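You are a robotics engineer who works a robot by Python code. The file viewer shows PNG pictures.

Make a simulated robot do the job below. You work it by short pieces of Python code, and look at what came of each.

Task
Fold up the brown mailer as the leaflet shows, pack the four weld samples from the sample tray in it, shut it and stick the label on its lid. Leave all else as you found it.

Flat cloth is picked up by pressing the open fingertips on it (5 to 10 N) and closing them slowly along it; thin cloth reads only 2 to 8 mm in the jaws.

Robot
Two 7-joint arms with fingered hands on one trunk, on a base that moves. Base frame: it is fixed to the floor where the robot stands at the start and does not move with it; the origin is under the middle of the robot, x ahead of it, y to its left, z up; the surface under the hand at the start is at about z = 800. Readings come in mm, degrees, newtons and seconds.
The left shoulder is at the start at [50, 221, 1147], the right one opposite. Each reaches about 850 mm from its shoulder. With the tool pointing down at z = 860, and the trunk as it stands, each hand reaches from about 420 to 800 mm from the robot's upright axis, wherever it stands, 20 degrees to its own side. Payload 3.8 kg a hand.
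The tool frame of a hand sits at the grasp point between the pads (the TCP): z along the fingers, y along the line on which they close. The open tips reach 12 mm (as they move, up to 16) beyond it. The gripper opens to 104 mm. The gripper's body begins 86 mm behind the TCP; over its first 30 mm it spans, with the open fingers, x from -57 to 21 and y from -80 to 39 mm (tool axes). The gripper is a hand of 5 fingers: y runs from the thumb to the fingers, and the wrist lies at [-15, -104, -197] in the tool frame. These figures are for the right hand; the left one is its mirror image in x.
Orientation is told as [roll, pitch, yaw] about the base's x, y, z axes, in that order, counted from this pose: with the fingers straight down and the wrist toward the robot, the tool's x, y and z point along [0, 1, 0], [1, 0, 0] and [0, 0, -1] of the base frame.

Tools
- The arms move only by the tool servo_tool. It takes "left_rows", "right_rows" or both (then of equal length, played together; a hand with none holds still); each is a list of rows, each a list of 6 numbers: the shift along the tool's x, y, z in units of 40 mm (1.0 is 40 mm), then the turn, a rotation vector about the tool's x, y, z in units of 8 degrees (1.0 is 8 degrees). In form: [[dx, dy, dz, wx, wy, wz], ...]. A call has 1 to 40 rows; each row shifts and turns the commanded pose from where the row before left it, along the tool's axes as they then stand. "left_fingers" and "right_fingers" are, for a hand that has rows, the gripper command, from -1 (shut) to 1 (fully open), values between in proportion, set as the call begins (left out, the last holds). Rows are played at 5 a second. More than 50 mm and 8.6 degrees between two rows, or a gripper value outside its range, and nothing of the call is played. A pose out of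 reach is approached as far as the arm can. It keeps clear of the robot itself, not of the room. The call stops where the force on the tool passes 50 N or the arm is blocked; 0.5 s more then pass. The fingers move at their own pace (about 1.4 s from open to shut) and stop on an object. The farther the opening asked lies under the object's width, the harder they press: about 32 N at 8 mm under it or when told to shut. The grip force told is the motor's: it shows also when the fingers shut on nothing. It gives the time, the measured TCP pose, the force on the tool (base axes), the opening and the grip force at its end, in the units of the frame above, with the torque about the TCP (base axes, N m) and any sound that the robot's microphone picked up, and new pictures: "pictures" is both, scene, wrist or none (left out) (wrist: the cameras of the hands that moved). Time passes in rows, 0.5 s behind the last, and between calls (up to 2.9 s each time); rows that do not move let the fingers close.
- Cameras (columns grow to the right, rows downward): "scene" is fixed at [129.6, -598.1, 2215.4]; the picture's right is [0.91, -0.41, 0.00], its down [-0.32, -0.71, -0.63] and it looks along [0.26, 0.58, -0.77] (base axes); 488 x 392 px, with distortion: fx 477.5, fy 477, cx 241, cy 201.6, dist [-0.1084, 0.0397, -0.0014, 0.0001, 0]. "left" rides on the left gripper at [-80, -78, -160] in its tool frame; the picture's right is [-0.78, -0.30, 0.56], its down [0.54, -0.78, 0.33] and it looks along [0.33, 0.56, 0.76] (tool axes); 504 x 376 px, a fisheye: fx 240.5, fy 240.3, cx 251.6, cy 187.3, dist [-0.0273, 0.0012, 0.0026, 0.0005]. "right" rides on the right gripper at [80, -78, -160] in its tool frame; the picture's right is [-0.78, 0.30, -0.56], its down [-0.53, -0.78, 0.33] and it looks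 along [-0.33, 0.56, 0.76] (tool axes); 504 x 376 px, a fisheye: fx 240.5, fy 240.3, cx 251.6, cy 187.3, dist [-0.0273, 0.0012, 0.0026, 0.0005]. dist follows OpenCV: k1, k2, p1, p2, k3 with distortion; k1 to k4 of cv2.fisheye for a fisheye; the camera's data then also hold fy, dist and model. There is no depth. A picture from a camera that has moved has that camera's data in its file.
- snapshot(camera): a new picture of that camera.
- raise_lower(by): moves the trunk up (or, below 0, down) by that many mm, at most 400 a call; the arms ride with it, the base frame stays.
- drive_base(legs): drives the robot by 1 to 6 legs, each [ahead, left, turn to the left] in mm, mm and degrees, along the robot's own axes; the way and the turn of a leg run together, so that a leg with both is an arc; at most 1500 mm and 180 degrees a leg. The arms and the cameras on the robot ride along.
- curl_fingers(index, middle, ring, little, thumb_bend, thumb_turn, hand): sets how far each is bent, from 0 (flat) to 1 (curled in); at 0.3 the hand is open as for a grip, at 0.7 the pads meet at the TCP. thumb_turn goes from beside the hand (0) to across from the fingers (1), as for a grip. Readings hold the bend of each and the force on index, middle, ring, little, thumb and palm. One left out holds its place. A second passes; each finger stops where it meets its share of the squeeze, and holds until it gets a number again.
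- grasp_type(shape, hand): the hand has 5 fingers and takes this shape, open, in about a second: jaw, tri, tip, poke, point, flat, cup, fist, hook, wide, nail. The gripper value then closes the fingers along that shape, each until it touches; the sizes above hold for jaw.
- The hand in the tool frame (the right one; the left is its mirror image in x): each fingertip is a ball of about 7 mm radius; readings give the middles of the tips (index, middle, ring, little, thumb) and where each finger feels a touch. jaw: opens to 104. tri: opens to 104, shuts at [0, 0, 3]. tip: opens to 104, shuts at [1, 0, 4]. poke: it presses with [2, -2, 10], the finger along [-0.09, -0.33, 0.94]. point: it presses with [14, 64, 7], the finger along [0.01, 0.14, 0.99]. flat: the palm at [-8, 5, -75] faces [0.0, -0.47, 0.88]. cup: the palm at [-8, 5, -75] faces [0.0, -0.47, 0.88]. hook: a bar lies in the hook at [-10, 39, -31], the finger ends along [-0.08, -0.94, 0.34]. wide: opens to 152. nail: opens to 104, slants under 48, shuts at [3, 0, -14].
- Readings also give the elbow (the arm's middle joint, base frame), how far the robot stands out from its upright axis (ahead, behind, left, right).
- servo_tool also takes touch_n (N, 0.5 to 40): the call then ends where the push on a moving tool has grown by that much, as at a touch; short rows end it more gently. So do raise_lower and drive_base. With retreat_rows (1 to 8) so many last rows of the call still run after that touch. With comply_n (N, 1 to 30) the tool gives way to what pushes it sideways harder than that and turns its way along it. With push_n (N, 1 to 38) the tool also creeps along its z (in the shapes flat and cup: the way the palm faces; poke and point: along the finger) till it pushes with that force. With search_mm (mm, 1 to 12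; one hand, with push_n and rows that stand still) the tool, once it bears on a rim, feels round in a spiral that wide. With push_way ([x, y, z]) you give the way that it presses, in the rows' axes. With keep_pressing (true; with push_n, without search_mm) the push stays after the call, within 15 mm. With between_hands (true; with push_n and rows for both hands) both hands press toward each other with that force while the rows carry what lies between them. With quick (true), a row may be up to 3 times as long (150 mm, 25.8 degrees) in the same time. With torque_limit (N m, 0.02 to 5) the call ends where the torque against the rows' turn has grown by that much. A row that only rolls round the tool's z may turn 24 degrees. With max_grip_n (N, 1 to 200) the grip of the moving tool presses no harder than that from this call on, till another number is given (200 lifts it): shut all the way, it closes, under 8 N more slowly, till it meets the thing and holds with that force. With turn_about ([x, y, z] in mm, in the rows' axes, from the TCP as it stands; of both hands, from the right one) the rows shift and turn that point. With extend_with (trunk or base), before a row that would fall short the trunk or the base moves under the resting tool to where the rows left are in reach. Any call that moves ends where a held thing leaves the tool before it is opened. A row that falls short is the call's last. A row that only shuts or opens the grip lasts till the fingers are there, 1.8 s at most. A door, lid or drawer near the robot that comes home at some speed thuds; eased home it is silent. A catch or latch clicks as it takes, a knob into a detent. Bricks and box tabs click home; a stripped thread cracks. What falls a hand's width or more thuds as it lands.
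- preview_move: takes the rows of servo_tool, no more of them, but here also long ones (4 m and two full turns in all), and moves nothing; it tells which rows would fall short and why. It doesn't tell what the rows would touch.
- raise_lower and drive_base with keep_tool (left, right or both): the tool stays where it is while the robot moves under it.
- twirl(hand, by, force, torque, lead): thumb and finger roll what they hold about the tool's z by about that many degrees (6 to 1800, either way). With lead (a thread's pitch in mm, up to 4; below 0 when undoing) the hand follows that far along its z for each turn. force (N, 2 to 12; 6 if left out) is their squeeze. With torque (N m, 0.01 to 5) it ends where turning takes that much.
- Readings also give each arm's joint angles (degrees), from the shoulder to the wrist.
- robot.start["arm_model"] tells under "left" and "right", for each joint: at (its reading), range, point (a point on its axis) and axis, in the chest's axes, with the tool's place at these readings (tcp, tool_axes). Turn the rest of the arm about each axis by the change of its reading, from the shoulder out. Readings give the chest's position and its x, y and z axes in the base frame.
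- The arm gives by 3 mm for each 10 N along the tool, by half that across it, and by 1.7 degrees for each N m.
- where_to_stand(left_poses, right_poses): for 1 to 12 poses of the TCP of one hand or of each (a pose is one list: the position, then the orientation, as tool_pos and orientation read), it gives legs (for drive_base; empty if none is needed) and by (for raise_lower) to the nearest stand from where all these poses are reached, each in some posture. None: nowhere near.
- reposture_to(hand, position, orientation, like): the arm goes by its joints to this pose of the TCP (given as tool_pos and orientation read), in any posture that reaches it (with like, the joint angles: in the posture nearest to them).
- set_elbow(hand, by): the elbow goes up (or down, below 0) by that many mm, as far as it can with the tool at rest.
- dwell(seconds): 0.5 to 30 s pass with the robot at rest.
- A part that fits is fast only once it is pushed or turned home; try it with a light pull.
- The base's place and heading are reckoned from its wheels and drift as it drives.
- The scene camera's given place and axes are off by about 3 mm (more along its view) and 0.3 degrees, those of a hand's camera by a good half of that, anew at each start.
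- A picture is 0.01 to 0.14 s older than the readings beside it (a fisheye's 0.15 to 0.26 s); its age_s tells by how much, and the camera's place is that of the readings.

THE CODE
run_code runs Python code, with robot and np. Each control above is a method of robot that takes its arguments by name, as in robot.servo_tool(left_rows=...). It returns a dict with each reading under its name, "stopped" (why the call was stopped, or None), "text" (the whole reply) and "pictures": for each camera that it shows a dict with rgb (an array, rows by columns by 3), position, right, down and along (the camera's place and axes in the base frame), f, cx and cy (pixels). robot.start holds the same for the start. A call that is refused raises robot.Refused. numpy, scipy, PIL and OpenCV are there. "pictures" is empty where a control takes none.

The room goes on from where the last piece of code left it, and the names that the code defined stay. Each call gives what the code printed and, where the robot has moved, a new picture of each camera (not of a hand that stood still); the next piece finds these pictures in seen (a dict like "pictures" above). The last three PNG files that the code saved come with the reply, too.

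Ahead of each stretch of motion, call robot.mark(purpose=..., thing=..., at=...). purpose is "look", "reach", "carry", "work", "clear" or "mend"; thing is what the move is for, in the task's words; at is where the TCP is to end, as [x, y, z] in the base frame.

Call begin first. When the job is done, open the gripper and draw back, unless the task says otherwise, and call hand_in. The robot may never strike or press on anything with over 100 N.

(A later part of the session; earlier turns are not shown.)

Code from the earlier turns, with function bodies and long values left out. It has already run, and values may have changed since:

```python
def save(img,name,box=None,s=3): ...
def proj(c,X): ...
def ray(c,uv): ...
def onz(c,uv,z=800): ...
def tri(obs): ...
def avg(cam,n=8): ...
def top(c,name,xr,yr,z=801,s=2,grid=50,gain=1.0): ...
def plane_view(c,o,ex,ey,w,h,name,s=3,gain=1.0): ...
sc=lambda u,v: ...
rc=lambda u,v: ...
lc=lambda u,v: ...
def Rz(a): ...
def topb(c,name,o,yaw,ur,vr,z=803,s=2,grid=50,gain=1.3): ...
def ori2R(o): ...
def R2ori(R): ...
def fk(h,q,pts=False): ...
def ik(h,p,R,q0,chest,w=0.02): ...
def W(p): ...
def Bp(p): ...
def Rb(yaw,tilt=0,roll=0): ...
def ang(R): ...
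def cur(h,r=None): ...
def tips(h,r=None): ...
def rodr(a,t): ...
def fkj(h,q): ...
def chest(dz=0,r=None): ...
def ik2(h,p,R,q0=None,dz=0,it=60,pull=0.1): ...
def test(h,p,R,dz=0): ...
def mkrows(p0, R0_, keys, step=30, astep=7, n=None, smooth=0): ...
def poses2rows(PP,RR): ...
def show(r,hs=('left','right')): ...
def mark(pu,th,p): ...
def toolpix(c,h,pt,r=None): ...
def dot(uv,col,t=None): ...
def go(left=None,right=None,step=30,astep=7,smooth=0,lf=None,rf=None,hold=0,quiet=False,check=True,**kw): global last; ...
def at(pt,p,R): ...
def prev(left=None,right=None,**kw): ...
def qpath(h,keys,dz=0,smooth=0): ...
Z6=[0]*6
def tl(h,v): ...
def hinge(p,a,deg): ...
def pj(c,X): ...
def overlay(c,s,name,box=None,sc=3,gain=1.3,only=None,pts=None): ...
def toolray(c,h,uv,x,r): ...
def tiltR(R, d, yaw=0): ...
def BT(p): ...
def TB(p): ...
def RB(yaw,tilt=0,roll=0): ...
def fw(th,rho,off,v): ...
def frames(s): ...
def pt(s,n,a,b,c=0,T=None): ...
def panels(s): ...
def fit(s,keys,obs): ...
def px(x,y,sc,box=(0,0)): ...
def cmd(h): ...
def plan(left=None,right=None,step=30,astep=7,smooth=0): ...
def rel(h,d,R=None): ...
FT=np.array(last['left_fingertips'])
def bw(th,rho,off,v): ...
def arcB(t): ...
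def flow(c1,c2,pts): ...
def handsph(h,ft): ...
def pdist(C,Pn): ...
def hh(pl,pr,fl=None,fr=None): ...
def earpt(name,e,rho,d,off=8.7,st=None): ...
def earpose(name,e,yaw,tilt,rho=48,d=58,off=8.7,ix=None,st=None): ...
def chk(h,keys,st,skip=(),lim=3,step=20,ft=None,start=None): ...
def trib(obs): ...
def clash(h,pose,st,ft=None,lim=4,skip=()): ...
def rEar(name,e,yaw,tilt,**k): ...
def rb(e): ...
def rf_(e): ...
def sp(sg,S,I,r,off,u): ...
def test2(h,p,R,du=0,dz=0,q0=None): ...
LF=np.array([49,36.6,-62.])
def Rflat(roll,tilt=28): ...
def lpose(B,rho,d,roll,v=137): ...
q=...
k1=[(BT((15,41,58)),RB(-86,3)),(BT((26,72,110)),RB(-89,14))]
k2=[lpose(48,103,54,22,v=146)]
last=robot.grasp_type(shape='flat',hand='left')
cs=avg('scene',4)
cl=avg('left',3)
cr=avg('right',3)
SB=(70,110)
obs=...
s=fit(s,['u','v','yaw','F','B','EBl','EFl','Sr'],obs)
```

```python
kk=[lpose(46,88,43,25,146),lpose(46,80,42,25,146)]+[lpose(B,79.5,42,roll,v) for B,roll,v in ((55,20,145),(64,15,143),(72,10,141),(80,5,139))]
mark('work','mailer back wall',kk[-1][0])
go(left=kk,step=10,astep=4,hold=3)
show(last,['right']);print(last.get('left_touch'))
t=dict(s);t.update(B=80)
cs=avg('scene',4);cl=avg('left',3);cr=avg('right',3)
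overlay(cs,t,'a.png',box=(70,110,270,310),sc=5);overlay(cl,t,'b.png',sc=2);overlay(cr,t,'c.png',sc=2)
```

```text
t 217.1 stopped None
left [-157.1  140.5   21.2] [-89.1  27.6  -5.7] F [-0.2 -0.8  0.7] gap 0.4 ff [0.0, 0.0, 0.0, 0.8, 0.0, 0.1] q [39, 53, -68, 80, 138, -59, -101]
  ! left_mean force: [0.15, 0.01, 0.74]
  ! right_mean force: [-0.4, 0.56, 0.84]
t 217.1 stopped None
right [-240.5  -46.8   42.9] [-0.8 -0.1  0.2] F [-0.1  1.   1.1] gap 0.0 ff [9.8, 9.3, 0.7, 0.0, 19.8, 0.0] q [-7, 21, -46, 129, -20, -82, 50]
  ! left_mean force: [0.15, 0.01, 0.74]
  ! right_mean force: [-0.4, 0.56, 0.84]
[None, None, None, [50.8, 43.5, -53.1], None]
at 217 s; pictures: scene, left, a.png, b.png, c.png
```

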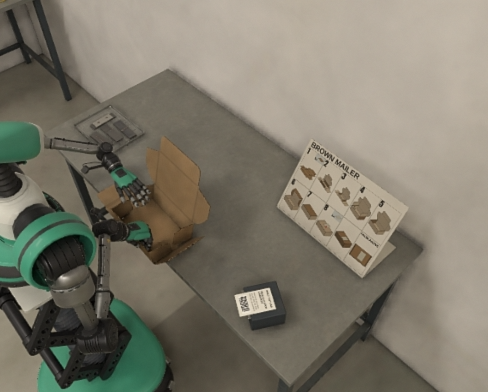

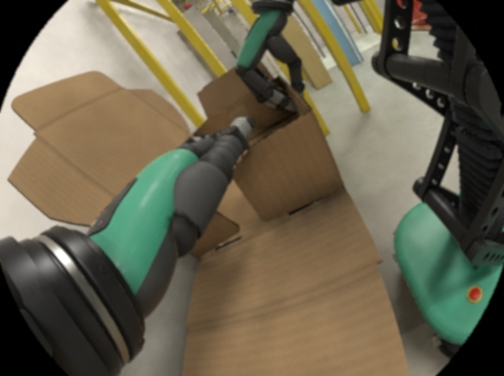

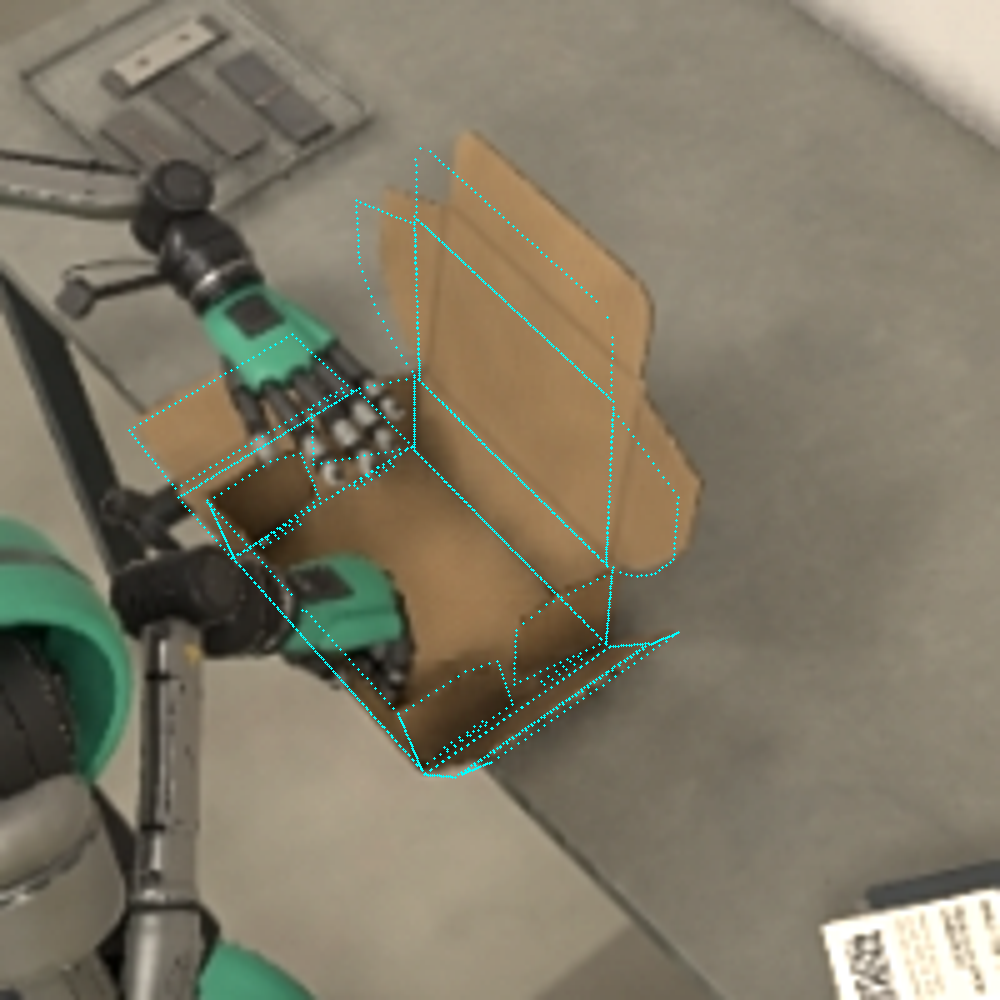

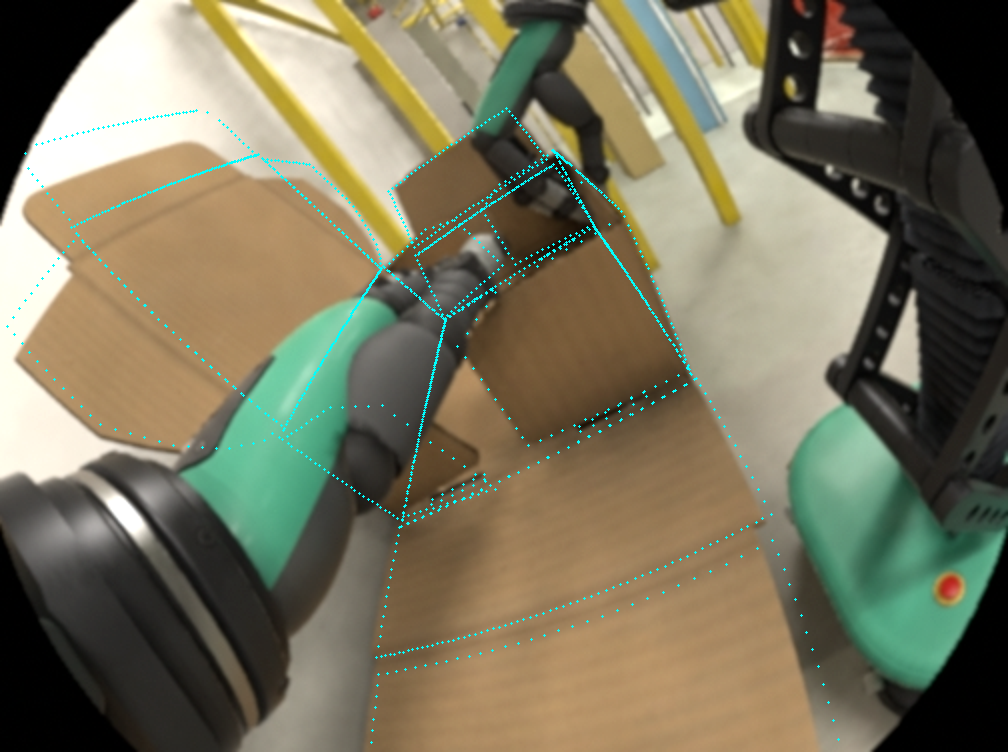

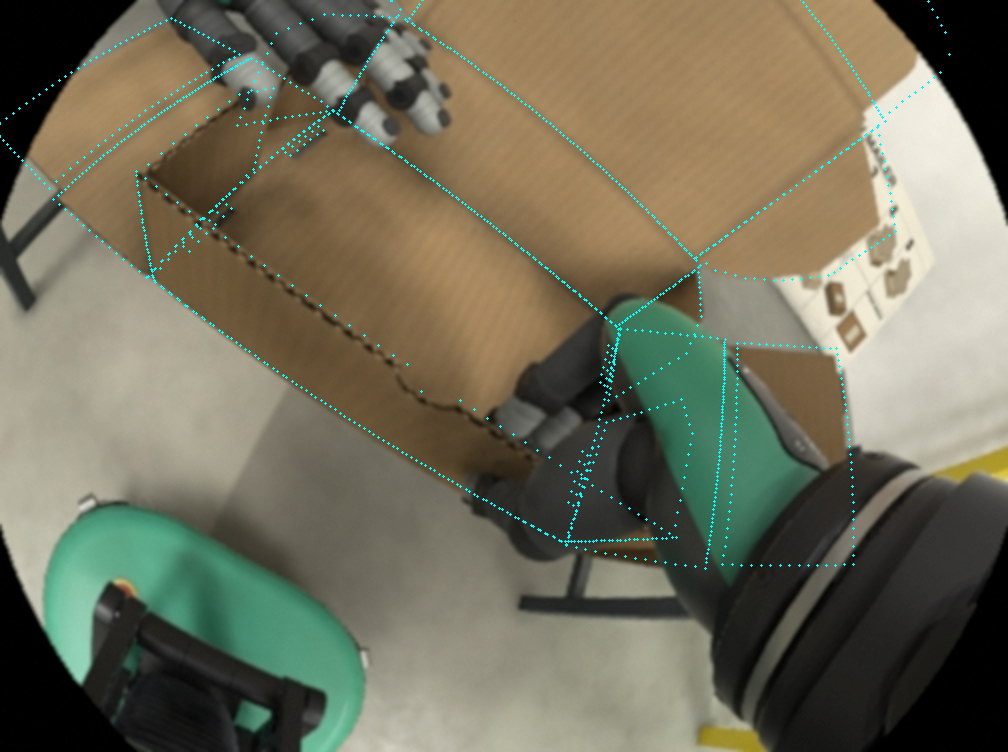

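```python
kk=[(BT((-11,140.5,17.5)),Rflat(4.5)),(BT((-19,139,12)),Rflat(4.3))]
mark('work','mailer left ears',kk[-1][0])
go(left=kk,step=6,hold=1)
print(last.get('left_touch'))
last=robot.servo_tool(left_rows=[Z6]*6,push_n=14,keep_pressing=True);show(last);print(last.get('left_touch'))
s.update(B=90,F=90,EBl=82)
cs=avg('scene',4);cl=avg('left',3);cr=avg('right',3)
overlay(cs,s,'a.png',box=(70,110,270,310),sc=5);overlay(cl,s,'b.png',sc=2);overlay(cr,s,'c.png',sc=2)
```

```text
t 218.4 stopped None
left [-173.7  136.9   12.4] [-88.8  27.8  -5. ] F [0.7 0.5 3.3] gap 0.4 ff [0.1, 0.0, 0.0, 0.8, 1.8, 0.0] q [36, 55, -68, 84, 138, -56, -103]
[None, None, None, [52.0, 35.2, -67.0], [-35.7, 43.9, -48.5]]
t 220.2 stopped None
left [-173.3  138.7    9. ] [-88.6  28.4  -4.9] F [ 1.6  0.6 12.1] gap 0.4 ff [0.1, 0.0, 0.0, 3.3, 9.8, 0.1] q [36, 54, -67, 83, 139, -56, -104]
right [-240.2  -46.6   43. ] [-0.8 -0.1  0.2] F [1.4 2.  1.2] gap 0.0 ff [10.2, 9.4, 0.8, 0.0, 19.4, 0.0] q [-7, 21, -46, 129, -20, -82, 50]
  ! left_mean force: [-0.33, 1.08, 10.95]
  ! right_mean force: [0.54, 1.5, 0.78]
[None, None, None, [52.2, 33.9, -68.5], [-34.8, 44.9, -47.5]]
at 220 s; pictures: scene, left, a.png, b.png, c.png
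```

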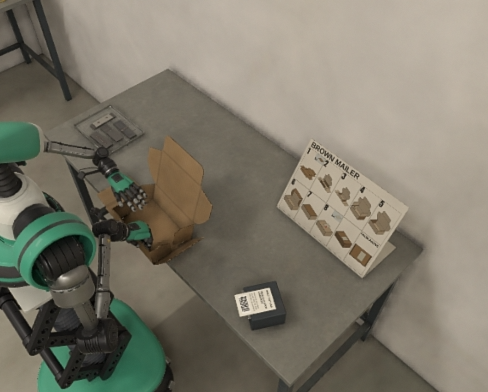

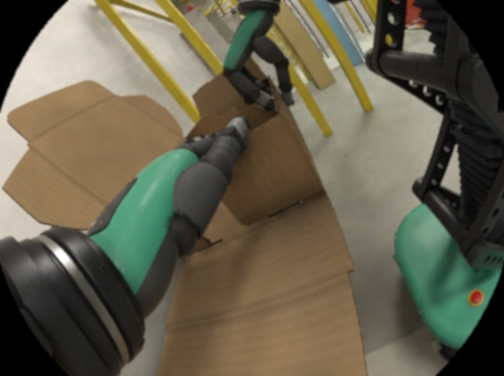

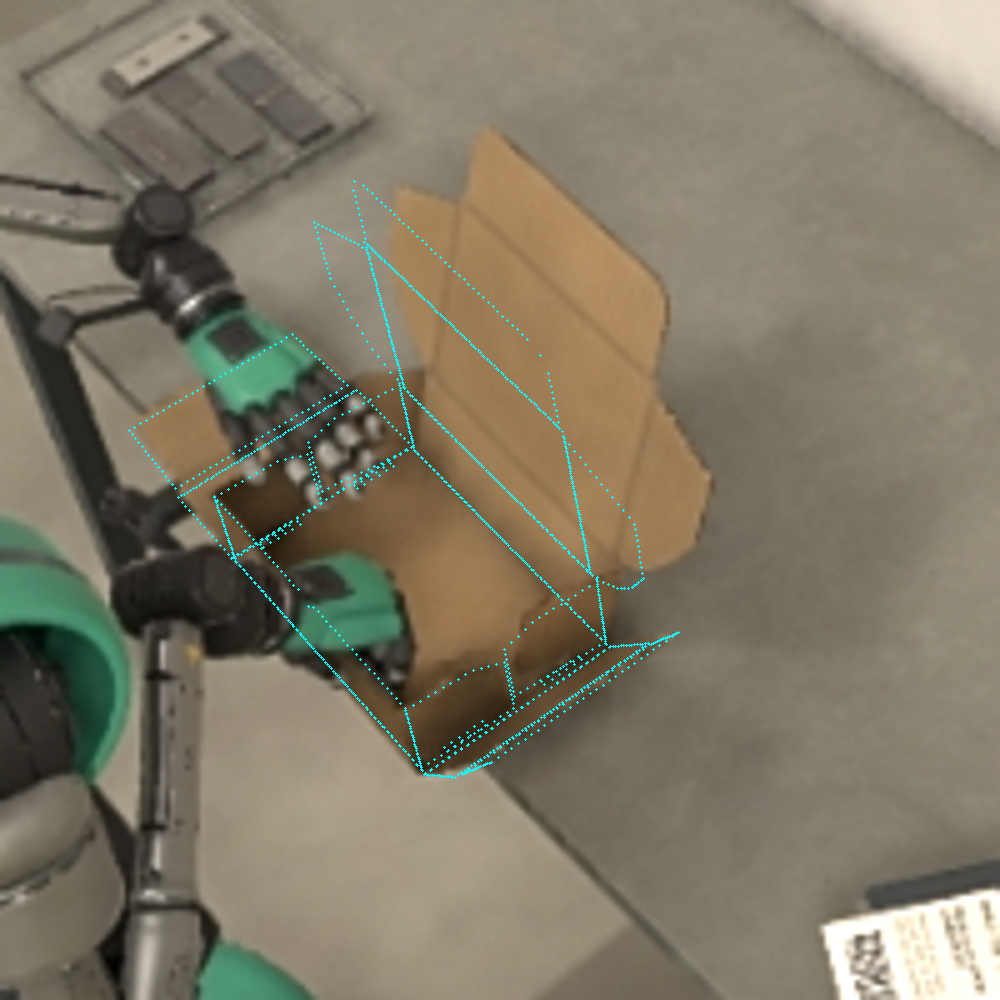

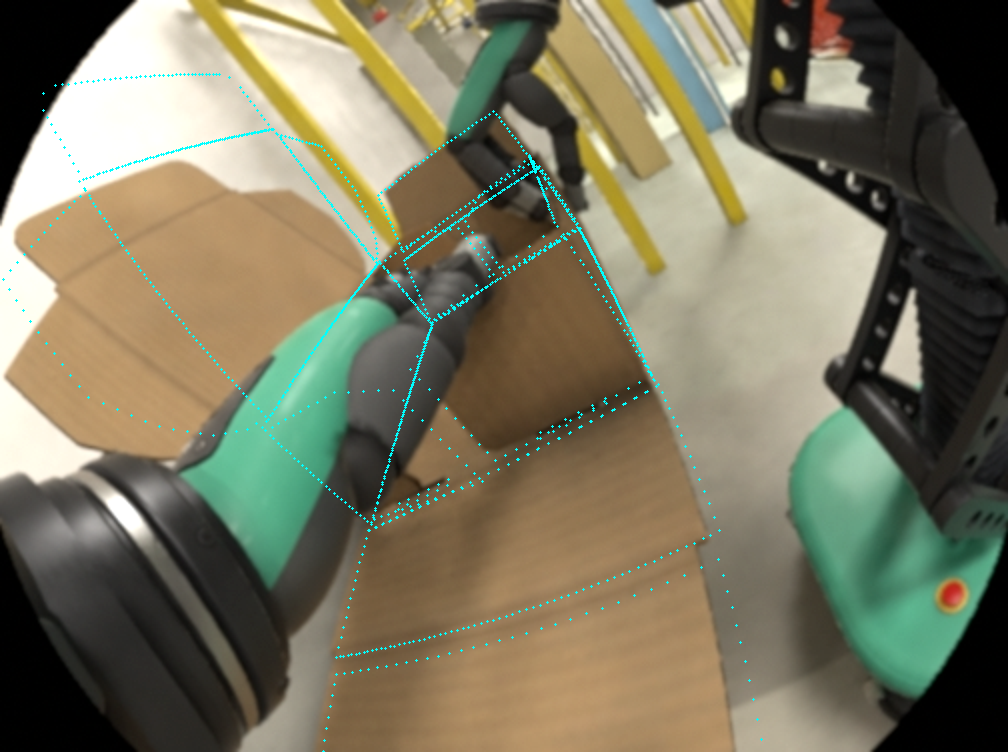

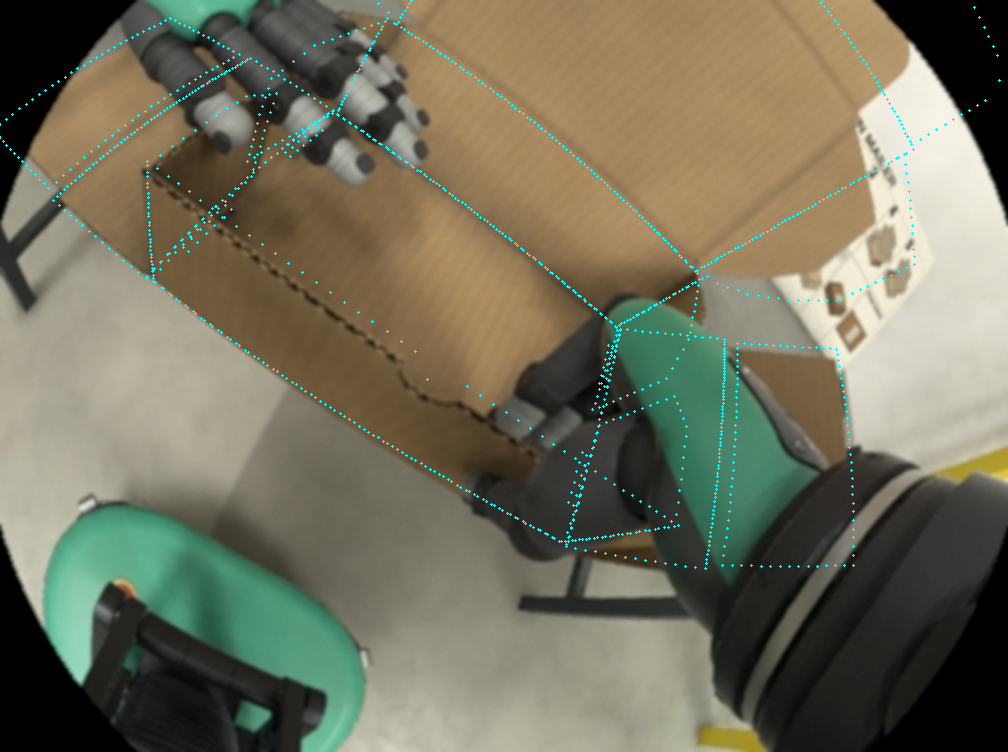

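```python
s.update(B=70,F=88,EBl=68)
LU=np.array([51.9,49.6,-46.7]);TU=np.array([-37,46,-46.])
def Rf2(roll,tilt=38,yaw=-100): return Rz(s['yaw'])@rodr(np.array([0,1.,0]),np.radians(roll))@Rb(yaw,tilt)
def lp2(B,rho,d,roll,v):
    a=np.radians(B);return at(LU,BT((81+rho*np.cos(a)-d*np.sin(a),v,1.7+rho*np.sin(a)+d*np.cos(a))),Rf2(roll))
kA=[rel('left',(3,0,26)),at(LU,BT((72,131,110)),Rf2(14,35,-96)),lp2(48,92,48,20,134)]
q=np.array(last['left_joint angles'])
for B,k in [(60,kA[0]),(50,kA[1]),(48,kA[2])]+[(B,lp2(B,74,40,roll,v)) for B,roll,v in ((48,20,134),(60,16,133),(70,13,132),(80,11,131),(88,9,130))]+[(90,at(LU,BT((44,130,75.8)),Rf2(2)))]:
    t=dict(s);t.update(B=B);q,e,ps=ik2('left',k[0],k[1],q,it=30,pull=.02)
    print(B,TB(k[0]).round(),'TU',TB(k[0]+k[1]@TU).round(),clash('left',k,t,ft=FT),'e%.0f'%e,q.round())
prev(left=kA)
```

```text
60 [-18. 138.  30.] TU [-50. 119.  95.] [] e0 [ 25.  53. -49.  87. 127. -61. -95.]
50 [  7. 150.  57.] TU [-14. 143. 129.] [] e0 [ 29.  39. -38.  68. 123. -85. -90.]
48 [ 38. 153.  56.] TU [ 24. 152. 129.] [] e0 [  40.   26.  -34.   41.  117. -100.  -92.]
48 [ 31. 153.  37.] TU [ 18. 152. 111.] ['EBl/rp -4'] e0 [  39.   24.  -31.   37.  112. -102.  -95.]
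60 [ 17. 152.  35.] TU [ -1. 151. 107.] ['EBl/rp -3'] e0 [ 32.  26. -27.  48. 111. -99. -95.]
70 [  6. 151.  30.] TU [-17. 150. 102.] ['EBl/rp -1'] e0 [ 28.  28. -25.  55. 110. -98. -96.]
80 [ -7. 150.  25.] TU [-32. 149.  95.] ['EBl/rp 1'] e0 [ 24.  28. -23.  59. 109. -96. -97.]
88 [-16. 149.  18.] TU [-43. 148.  88.] ['EBl/rp 2'] e0 [ 21.  29. -21.  62. 109. -95. -99.]
90 [ -8. 149.  10.] TU [-43. 148.  76.] ['EBl/rp 0'] e0 [  20.   28.  -20.   63.  106.  -94. -105.]
4 rows: every row is in reach
at 220 s; pictures: scene
```

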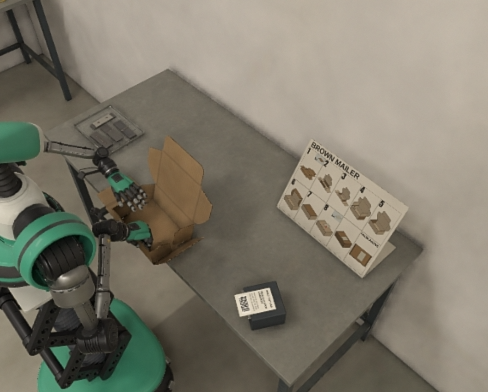

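```python
def Rf2(roll,tilt=38,yaw=-80): return Rz(s['yaw'])@rodr(np.array([0,1.,0]),np.radians(roll))@Rb(yaw,tilt)
kA=[rel('left',(3,0,26)),at(LU,BT((74,131,108)),Rf2(14,35,-83)),lp2(48,90,46,20,135)]
q=np.array(last['left_joint angles'])
for B,k in [(60,kA[0]),(50,kA[1]),(48,kA[2])]+[(B,lp2(B,74,40,roll,v)) for B,roll,v in ((48,20,135),(60,16,134),(70,13,133),(80,11,132),(88,9,132))]+[(90,at(LU,BT((44,132,75.8)),Rf2(2)))]:
    t=dict(s);t.update(B=B);q,e,ps=ik2('left',k[0],k[1],q,it=30,pull=.02)
    print(B,TB(k[0]).round(),'TU',TB(k[0]+k[1]@TU).round(),clash('left',k,t,ft=FT),'e%.0f'%e,q.round())
prev(left=kA)
```

```text
60 [-18. 138.  30.] TU [-50. 119.  95.] [] e0 [ 25.  53. -49.  87. 127. -61. -95.]
50 [  6. 138.  56.] TU [-13. 123. 127.] [] e0 [ 19.  45. -34.  83. 123. -68. -82.]
48 [ 34. 136.  54.] TU [ 23. 122. 127.] [] e0 [ 20.  36. -26.  74. 115. -74. -76.]
48 [ 28. 136.  38.] TU [ 17. 122. 111.] ['EBl/rp -6'] e0 [ 17.  31. -20.  73. 109. -77. -76.]
60 [ 14. 135.  36.] TU [ -2. 121. 107.] ['EBl/rp -3'] e0 [ 11.  29. -14.  78. 105. -78. -79.]
70 [  2. 134.  31.] TU [-18. 120. 102.] ['EBl/rp -0'] e0 [  7.  27.  -9.  81. 102. -79. -81.]
80 [-10. 133.  26.] TU [-32. 119.  96.] ['EBl/rp 3'] e0 [  4.  26.  -7.  83. 100. -79. -84.]
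88 [-19. 133.  19.] TU [-44. 119.  88.] ['EFl/t2 -1', 'EBl/l1 3'] e0 [  1.  24.  -4.  84.  99. -80. -86.]
90 [-11. 133.  10.] TU [-44. 119.  76.] ['EFl/t2 -4', 'EBl/rp 2'] e0 [  1.  22.  -2.  83.  98. -80. -95.]
4 rows: every row is in reach
at 220 s; pictures: scene
```

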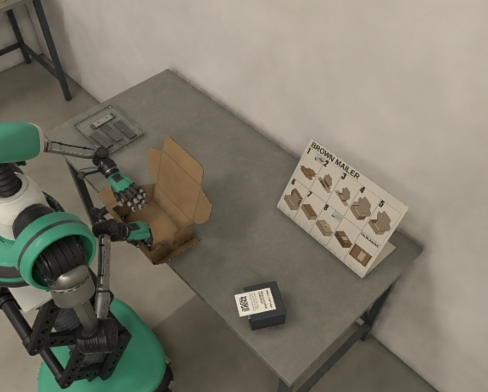

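```python
kA=[rel('left',(3,0,32)),at(LU,BT((80,133,108)),Rf2(16,37,-81))]
mark('mend','mailer back left ear',kA[-1][0])
go(left=kA,step=15,smooth=1,hold=1)
s.update(B=52)
cs=avg('scene',4);cl=avg('left',3)
overlay(cs,s,'a.png',box=(70,110,270,310),sc=5);overlay(cl,s,'b.png',sc=2)
```

```text
t 221.9 stopped None
left [-144.2  134.2   57.1] [-72.2  32.4 -18.7] F [ 0.4 -0.6  0.1] gap 0.4 ff [0.1, 0.0, 0.1, 0.1, 0.0, 0.0] q [37, 55, -63, 82, 146, -57, -91]
at 222 s; pictures: scene, left, a.png, b.png
```

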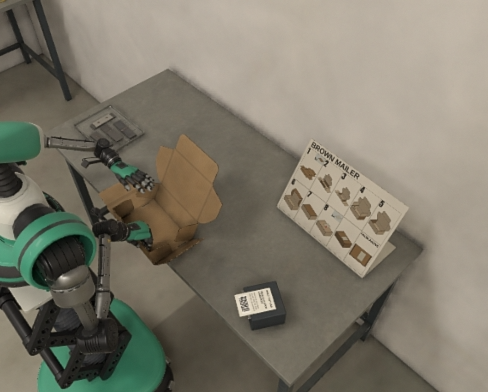

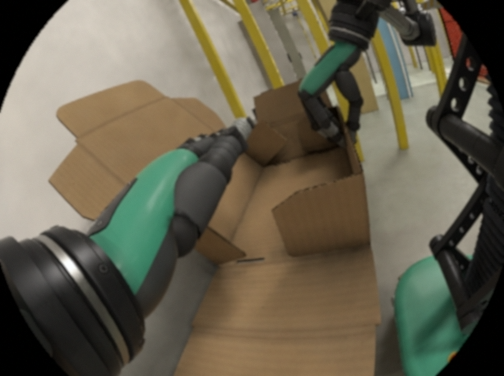

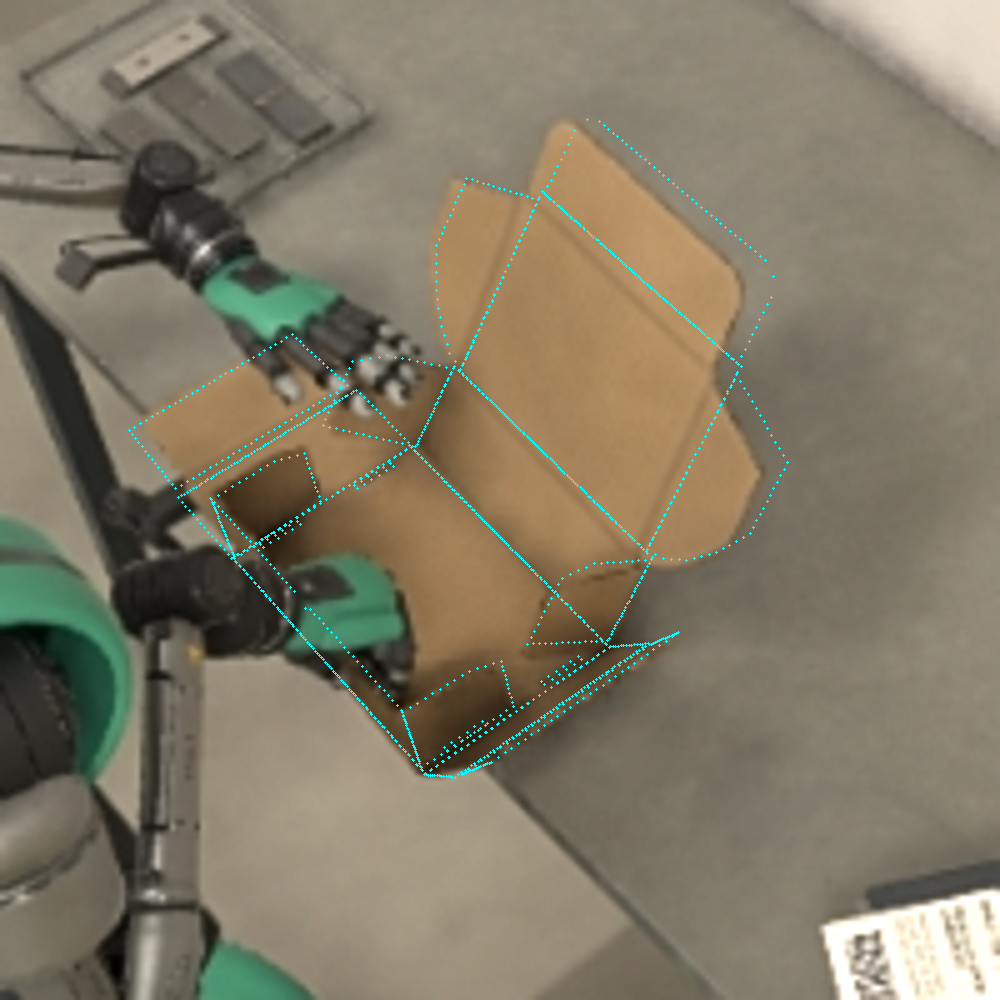

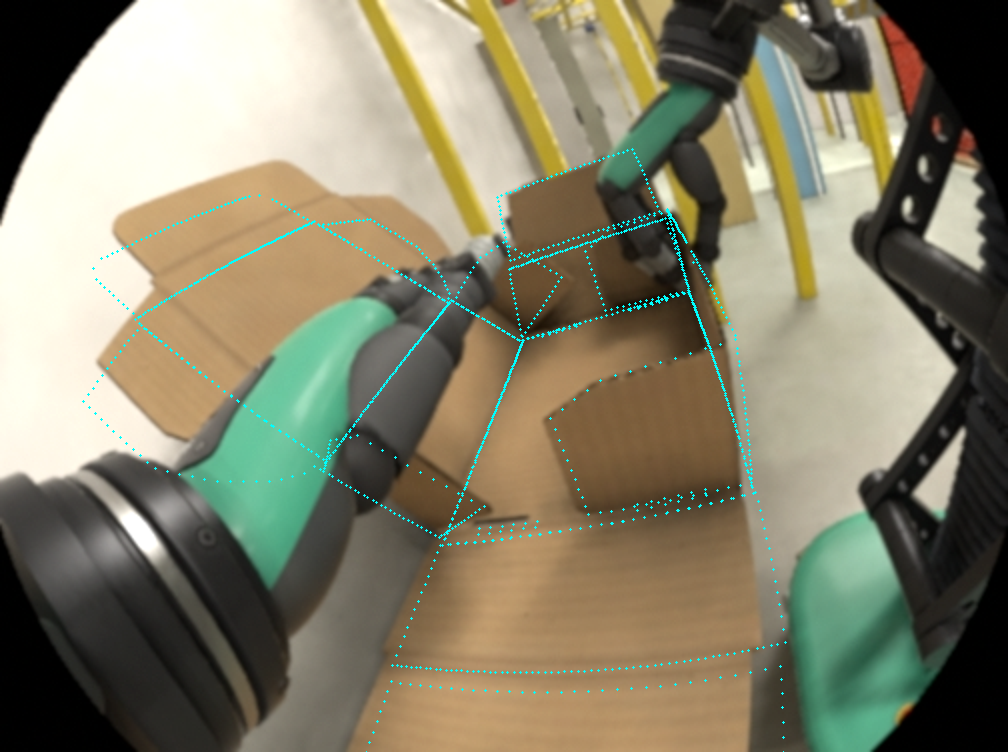

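```python
obs=[(cl,px(492,510,2),('EBl',84,199)),(cl,px(385,657,2),('Sl',82,202)),(cl,px(762,645,2),('Sl',-82,202)),(cl,px(722,345,2),('F',-159,121)),(cl,px(580,512,2),('EFl',-84,199)),(cl,px(545,417,2),('EFl',-142,199)),(cl,px(155,280,2),('L',318,111)),
(cs,px(527,197,5,SB),('L',318,111)),(cs,px(716,372,5,SB),('L',318,-111)),(cl,px(634,152,2),('Ir',-76,-286)),(cl,px(506,195,2),('Ir',76,-286)),(cl,px(477,522,2),('base',59,119,1.5)),(cl,px(528,518,2),('base',26,119,1.5))]
t=fit(s,['u','v','yaw','F','B','EBl','EFl','Sr','Sl'],obs)
t=fit(s,['u','v','yaw','F','B','EBl','EFl','Sr','Sl','pitch','z','roll'],obs)
overlay(cl,t,'b.png',sc=2)
```

```text
{'u': -158.5, 'v': -5.1, 'yaw': -3.4, 'F': 88.3, 'B': 58.9, 'EBl': 68.3, 'EFl': 89.1, 'Sr': 47.6, 'Sl': -1.0} res [0.2, 0.1, 0.6, -1.4, 1.3, 0.7, -0.4, -3.6, -0.1, -0.3, -2.3, -0.3, -2.5, -0.4, 0.5, 0.3, 0.1, 0.9, 2.7, -1.3, -0.1, 0.5, -1.7, 1.5, 0.5, 0.5]
{'u': -156.2, 'v': -7.5, 'yaw': -2.9, 'F': 88.3, 'B': 58.2, 'EBl': 67.8, 'EFl': 89.6, 'Sr': 49.3, 'Sl': -1.5, 'pitch': 1.1, 'z': -2.9, 'roll': 0.1} res [0.5, 0.2, 1.6, -2.0, 0.0, 0.1, 0.1, -0.5, -0.1, -0.4, -0.6, 0.3, -1.9, -0.4, 0.6, 0.5, 0.7, 1.0, 2.1, -0.2, -1.3, 0.5, -1.6, 1.4, 0.5, 0.6]
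at 222 s; pictures: b.png
```

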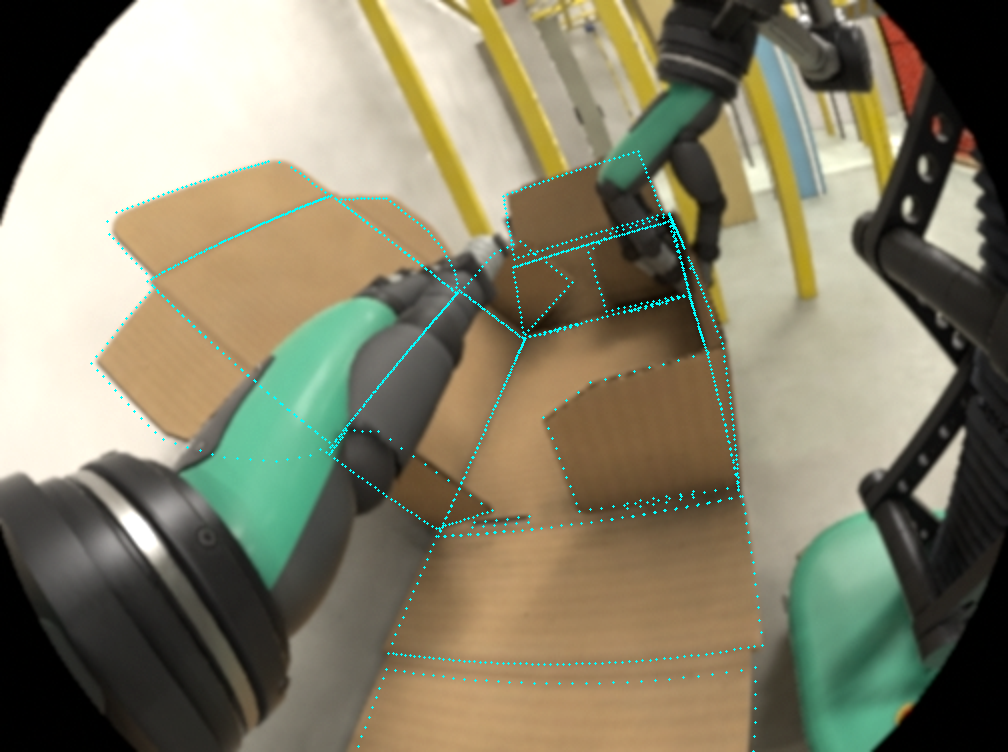

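```python
s.update(u=-158.5,v=-5.1,yaw=-3.4,F=88.3,B=59,EBl=68,EFl=89,Sr=48)
k0=[lp2(59,80,38,21,136)]
mark('work','mailer back wall',lp2(88,74,36,10,133)[0])
go(left=k0,step=10)
kk=[lp2(59,74,35,21,136)+(3,)]+[lp2(B,74,36,roll,v) for B,roll,v in ((65,19,135),(72,16,134.5),(80,13,134),(88,10,133))]
go(left=kk,step=5,push_n=4,push_way=tl('left',(0,0,-1)),hold=2)
print(last.get('left_touch'),TB(cur('left')[0]+cur('left')[1]@LU).round(1))
t=dict(s);t.update(B=88)
cs=avg('scene',4);cl=avg('left',3)
overlay(cs,t,'a.png',box=(70,110,270,310),sc=5);overlay(cl,t,'b.png',sc=2)
```

```text
t 222.8 stopped None
left [-134.   128.8   45.3] [-69.1  32.  -24.6] F [ 0.5 -0.2  0.1] gap 0.4 ff [0.1, 0.0, 0.1, 0.0, 0.1, 0.1] q [37, 49, -62, 74, 144, -62, -88]
t 225.4 stopped None
left [-166.8  130.9   14.8] [-76.   35.6 -12. ] F [ 1.1 -0.5  2.2] gap 0.4 ff [0.0, 0.0, 0.1, 1.7, 0.0, 0.0] q [27, 53, -58, 81, 145, -56, -103]
  ! left_mean force: [0.75, 0.16, 0.75]
  ! right_mean force: [-0.36, 0.25, 1.66]
[None, None, None, [54.6, 53.4, -51.6], None] [ 47.3 134.2  72. ]
at 225 s; pictures: scene, left, a.png, b.png
```

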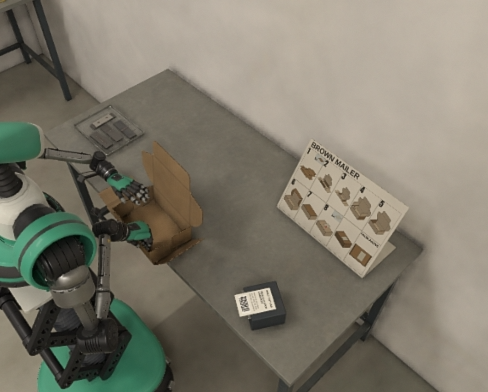

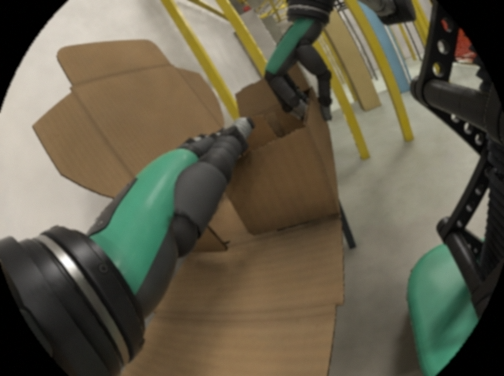

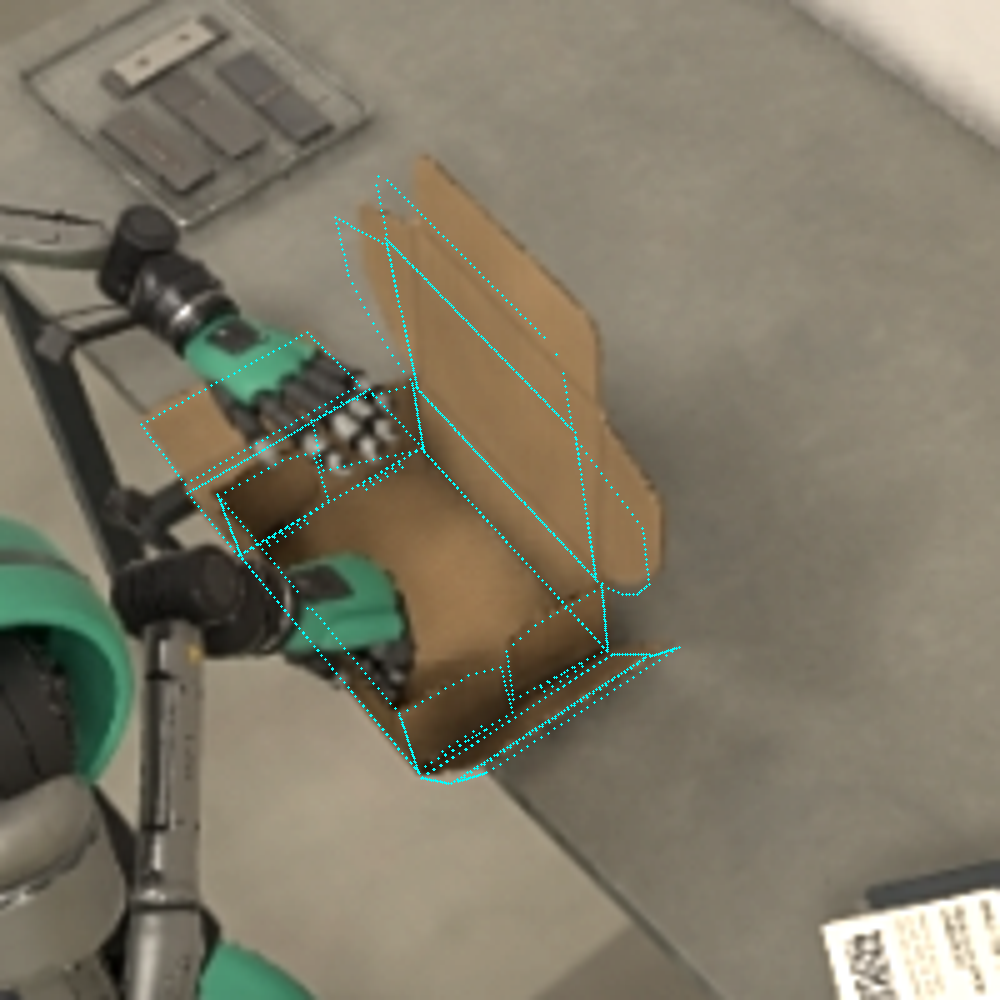

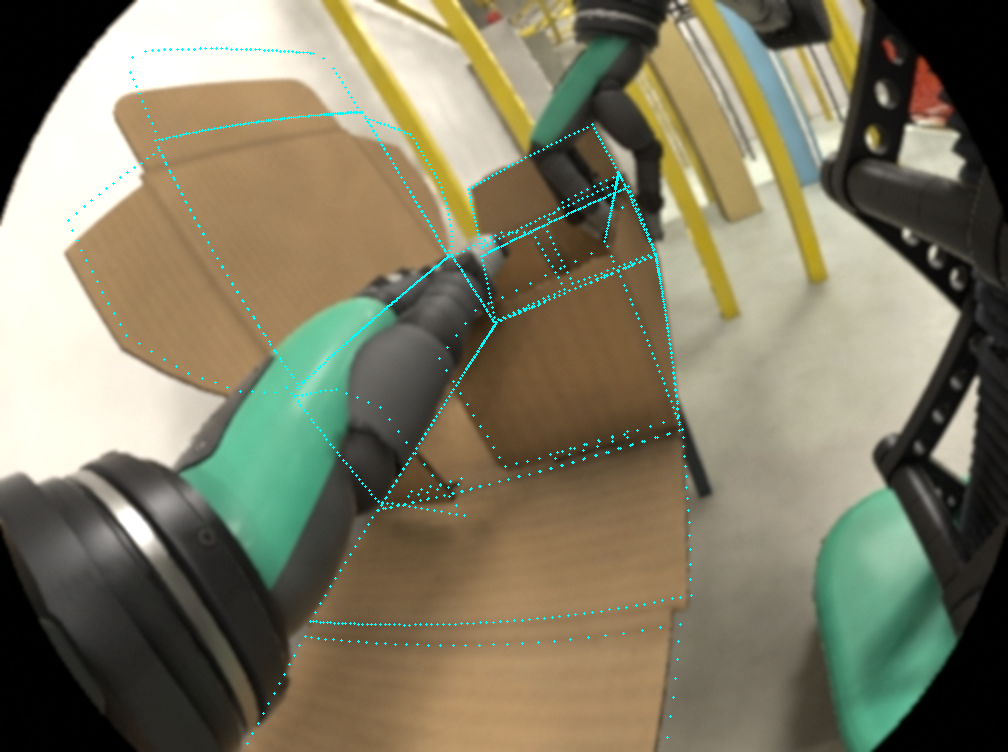

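```python
LU=np.array([54.6,53.4,-51.6])
print(TB(cur('left')[0]+cur('left')[1]@LU).round(1))
kk=[at(LU,BT((46,132,76.5)),Rf2(8.5)),at(LU,BT((42.5,132,75)),Rf2(6))]
mark('work','mailer left ears',kk[-1][0])
go(left=kk,step=4,astep=2,push_n=14,push_way=tl('left',(0,0,-1)),hold=6,keep_pressing=True)
show(last,['right'])
print(last.get('left_touch'),[TB(cur('left')[0]+cur('left')[1]@np.array(x)).round(1) for x in last['left_touch'] if x])
s.update(B=90,F=90)
cs=avg('scene',4);cl=avg('left',3)
overlay(cs,s,'a.png',box=(70,110,270,310),sc=5);overlay(cl,s,'b.png',sc=2)
```

```text
[ 51.  134.7  77.7]
t 227.7 stopped None
left [-168.6  128.3   11.2] [-79.1  37.2  -6.7] F [ 0.7  2.1 14.2] gap 0.4 ff [0.0, 0.0, 0.1, 7.6, 7.9, 0.0] q [24, 52, -56, 81, 146, -55, -109]
  ! left_mean force: [0.16, 1.02, 14.99]
  ! right_mean force: [0.81, 1.21, 0.7]
t 227.7 stopped None
right [-242.8  -46.7   42.4] [-0.8 -0.1  0.2] F [1.1 0.6 0.4] gap 0.0 ff [11.4, 9.1, 0.9, 0.0, 20.8, 0.0] q [-7, 21, -46, 129, -20, -83, 50]
  ! left_mean force: [0.16, 1.02, 14.99]
  ! right_mean force: [0.81, 1.21, 0.7]
[None, None, None, [54.0, 49.2, -48.7], [-35.4, 40.7, -49.2]] [array([ 42.9, 133.9,  74.5]), array([-46.4, 125. ,  78. ])]
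at 228 s; pictures: scene, left, a.png, b.png
```

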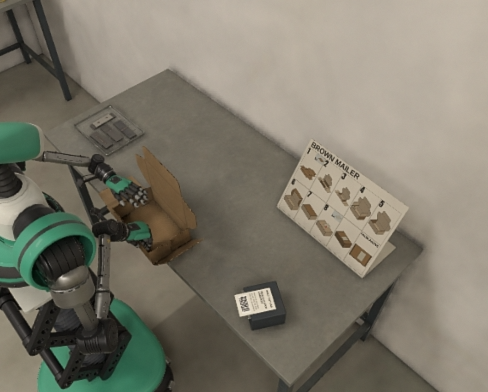

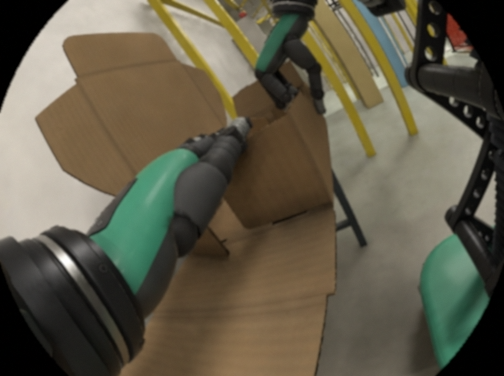

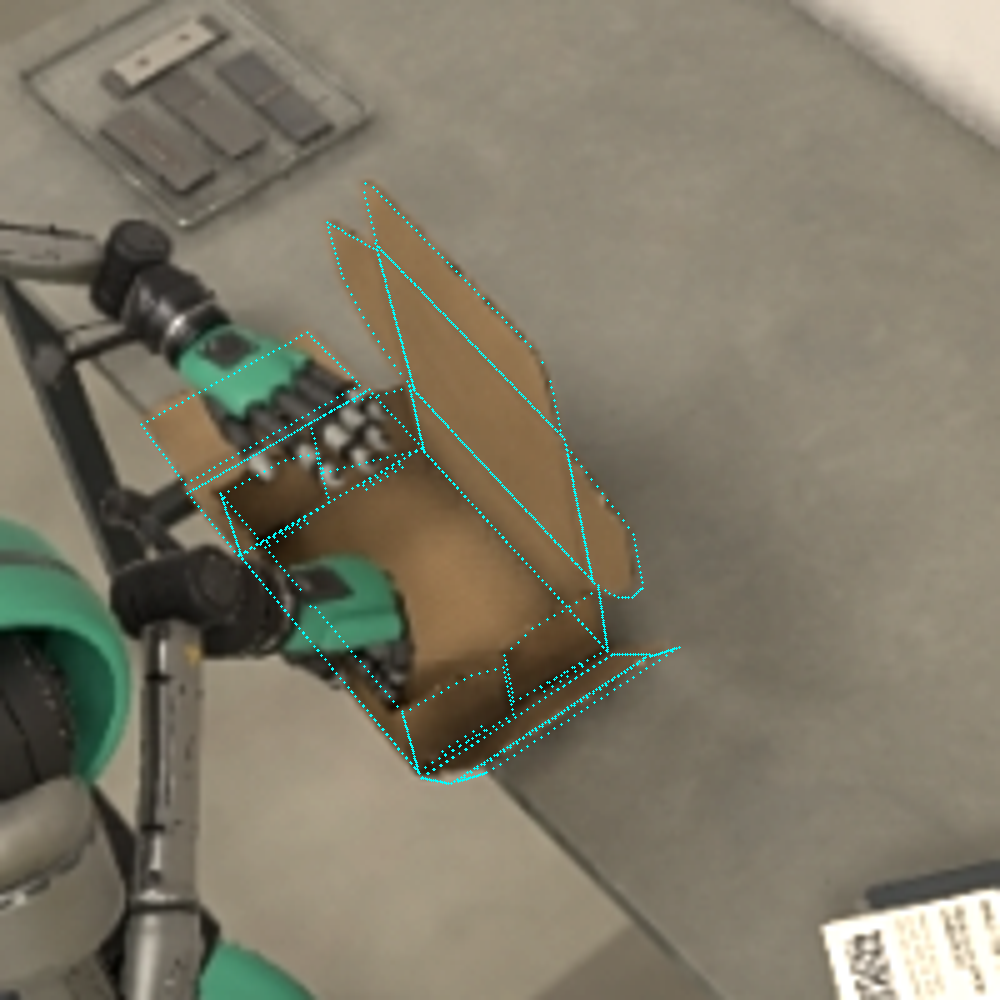

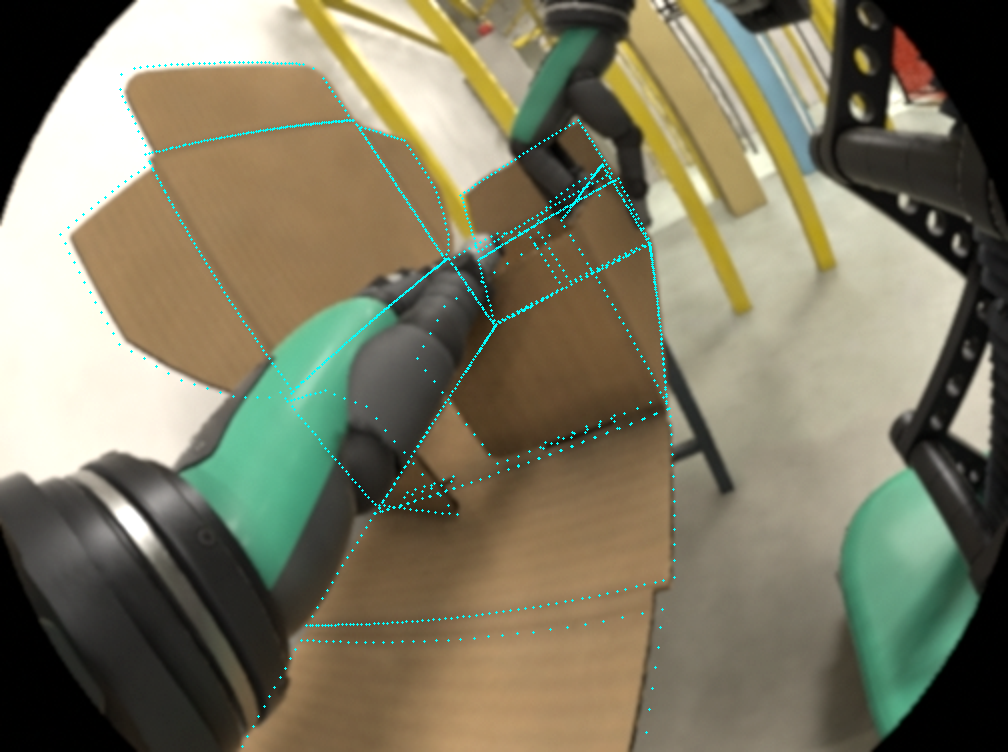

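```python
def jft(g,h='right'):
    a=(g+1)/2;o=np.array([[6,59,3],[-11,59,4],[-28,60,0],[-43,57,-19],[0,-60,2.]]);c=np.array([[6,7,4],[-11,7,4],[-27,8,0],[-42,10,-12],[0,-8,3.]])
    return (c+a*(o-c))*([1,1,1] if h=='right' else [-1,1,1])
G=0.2;F2=jft(G);FP=np.array([-3,F2[1,1],3.7])
kB=[(BT((-83,-47,90)),RB(4,0)),(BT((-68,-58,116)),RB(24,0)),(BT((-42,-85,158)),RB(58,8)),(BT((-15,-190,175)),RB(86,18)),(BT((-10,-280,150)),RB(90,30)),at(FP,sp(-1,44,7,52,14,-6),RB(90,38))]
chk('right',kB,s,ft=F2);prev(right=kB,smooth=1)
roll=[(48,7,53,38),(60,7,54,38),(75,8,55,37),(90,12,56,35),(90,30,56,33),(90,50,56,29),(90,70,55,25),(90,90,54,25),(90,110,55,21),(90,130,57,12)]
q=np.array(last['right_joint angles']);q=ik2('right',*kB[2],q)[0]
for S,I,r,tl_ in roll:
    k=at(FP,sp(-1,S,I,r,8.7,-6),RB(90,tl_));t=dict(s);t.update(Sr=S,Ir=I);q,e,ps=ik2('right',k[0],k[1],q,it=30,pull=.02)
    print(S,I,TB(k[0]).round(),'thumb',TB(k[0]+k[1]@F2[4]).round(),clash('right',k,t,ft=F2,lim=2),hh(cur('left'),k,fr=F2),'e%.0f'%e,q.round())
```

```text
[  -9. -267.   92.] [86.6 36.  -0. ] ['Ir/m2 -5']
   [  -9. -262.   73.] [86.6 38.   0. ] ['Ir/mm -3']
  nearest to other hand ('it', 'i1', 90)
20 rows: every row is in reach
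48 7 [  -9. -252.   84.] thumb [  -9. -281.   58.] ['Ir/i2 -7'] ('mt', 'm2', 266) e0 [  3.  42.  -3.  82. 118. -89. -97.]
60 7 [  -9. -229.  102.] thumb [  -9. -258.   76.] ['Ir/r2 -9'] ('mt', 'm2', 246) e0 [  2.  39.   1.  88. 114. -88. -92.]
75 8 [  -9. -195.  118.] thumb [  -9. -225.   93.] ['Ir/m2 -9'] ('mt', 'm2', 216) e0 [  1.  36.   1.  95. 110. -86. -85.]
90 12 [  -9. -154.  125.] thumb [  -9. -185.  101.] ['Ir/m2 -3'] ('mt', 'm2', 179) e0 [  2.  33.  -2. 101. 104. -83. -80.]
90 30 [  -9. -136.  123.] thumb [  -9. -168.   99.] ['Ir/mt -0'] ('mt', 'm2', 160) e0 [  3.  32.  -4. 102. 100. -81. -77.]
90 50 [  -9. -119.  114.] thumb [  -9. -152.   93.] ['Ir/mt -0'] ('mt', 'm2', 137) e0 [  4.  31.  -7. 104.  95. -80. -74.]
90 70 [  -9. -107.  100.] thumb [  -9. -142.   82.] ['Ir/mt -0'] ('mt', 'm2', 118) e0 [  5.  31. -11. 105.  89. -78. -72.]
90 90 [  -9. -101.   81.] thumb [  -9. -135.   62.] ['Sr/tt 1', 'Ir/mt -0'] ('mt', 'm2', 107) e0 [  5.  29. -12. 102.  88. -77. -74.]
90 110 [  -9. -100.   63.] thumb [  -9. -136.   47.] ['Sr/tt 1', 'Ir/mt -0'] ('mt', 'm2', 102) e0 [  6.  29. -14. 102.  84. -76. -73.]
90 130 [  -9. -106.   48.] thumb [  -9. -144.   38.] ['Ir/mt -0'] ('mt', 'm1', 104) e0 [  8.  31. -19. 103.  76. -76. -67.]
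at 228 s; pictures: scene
```

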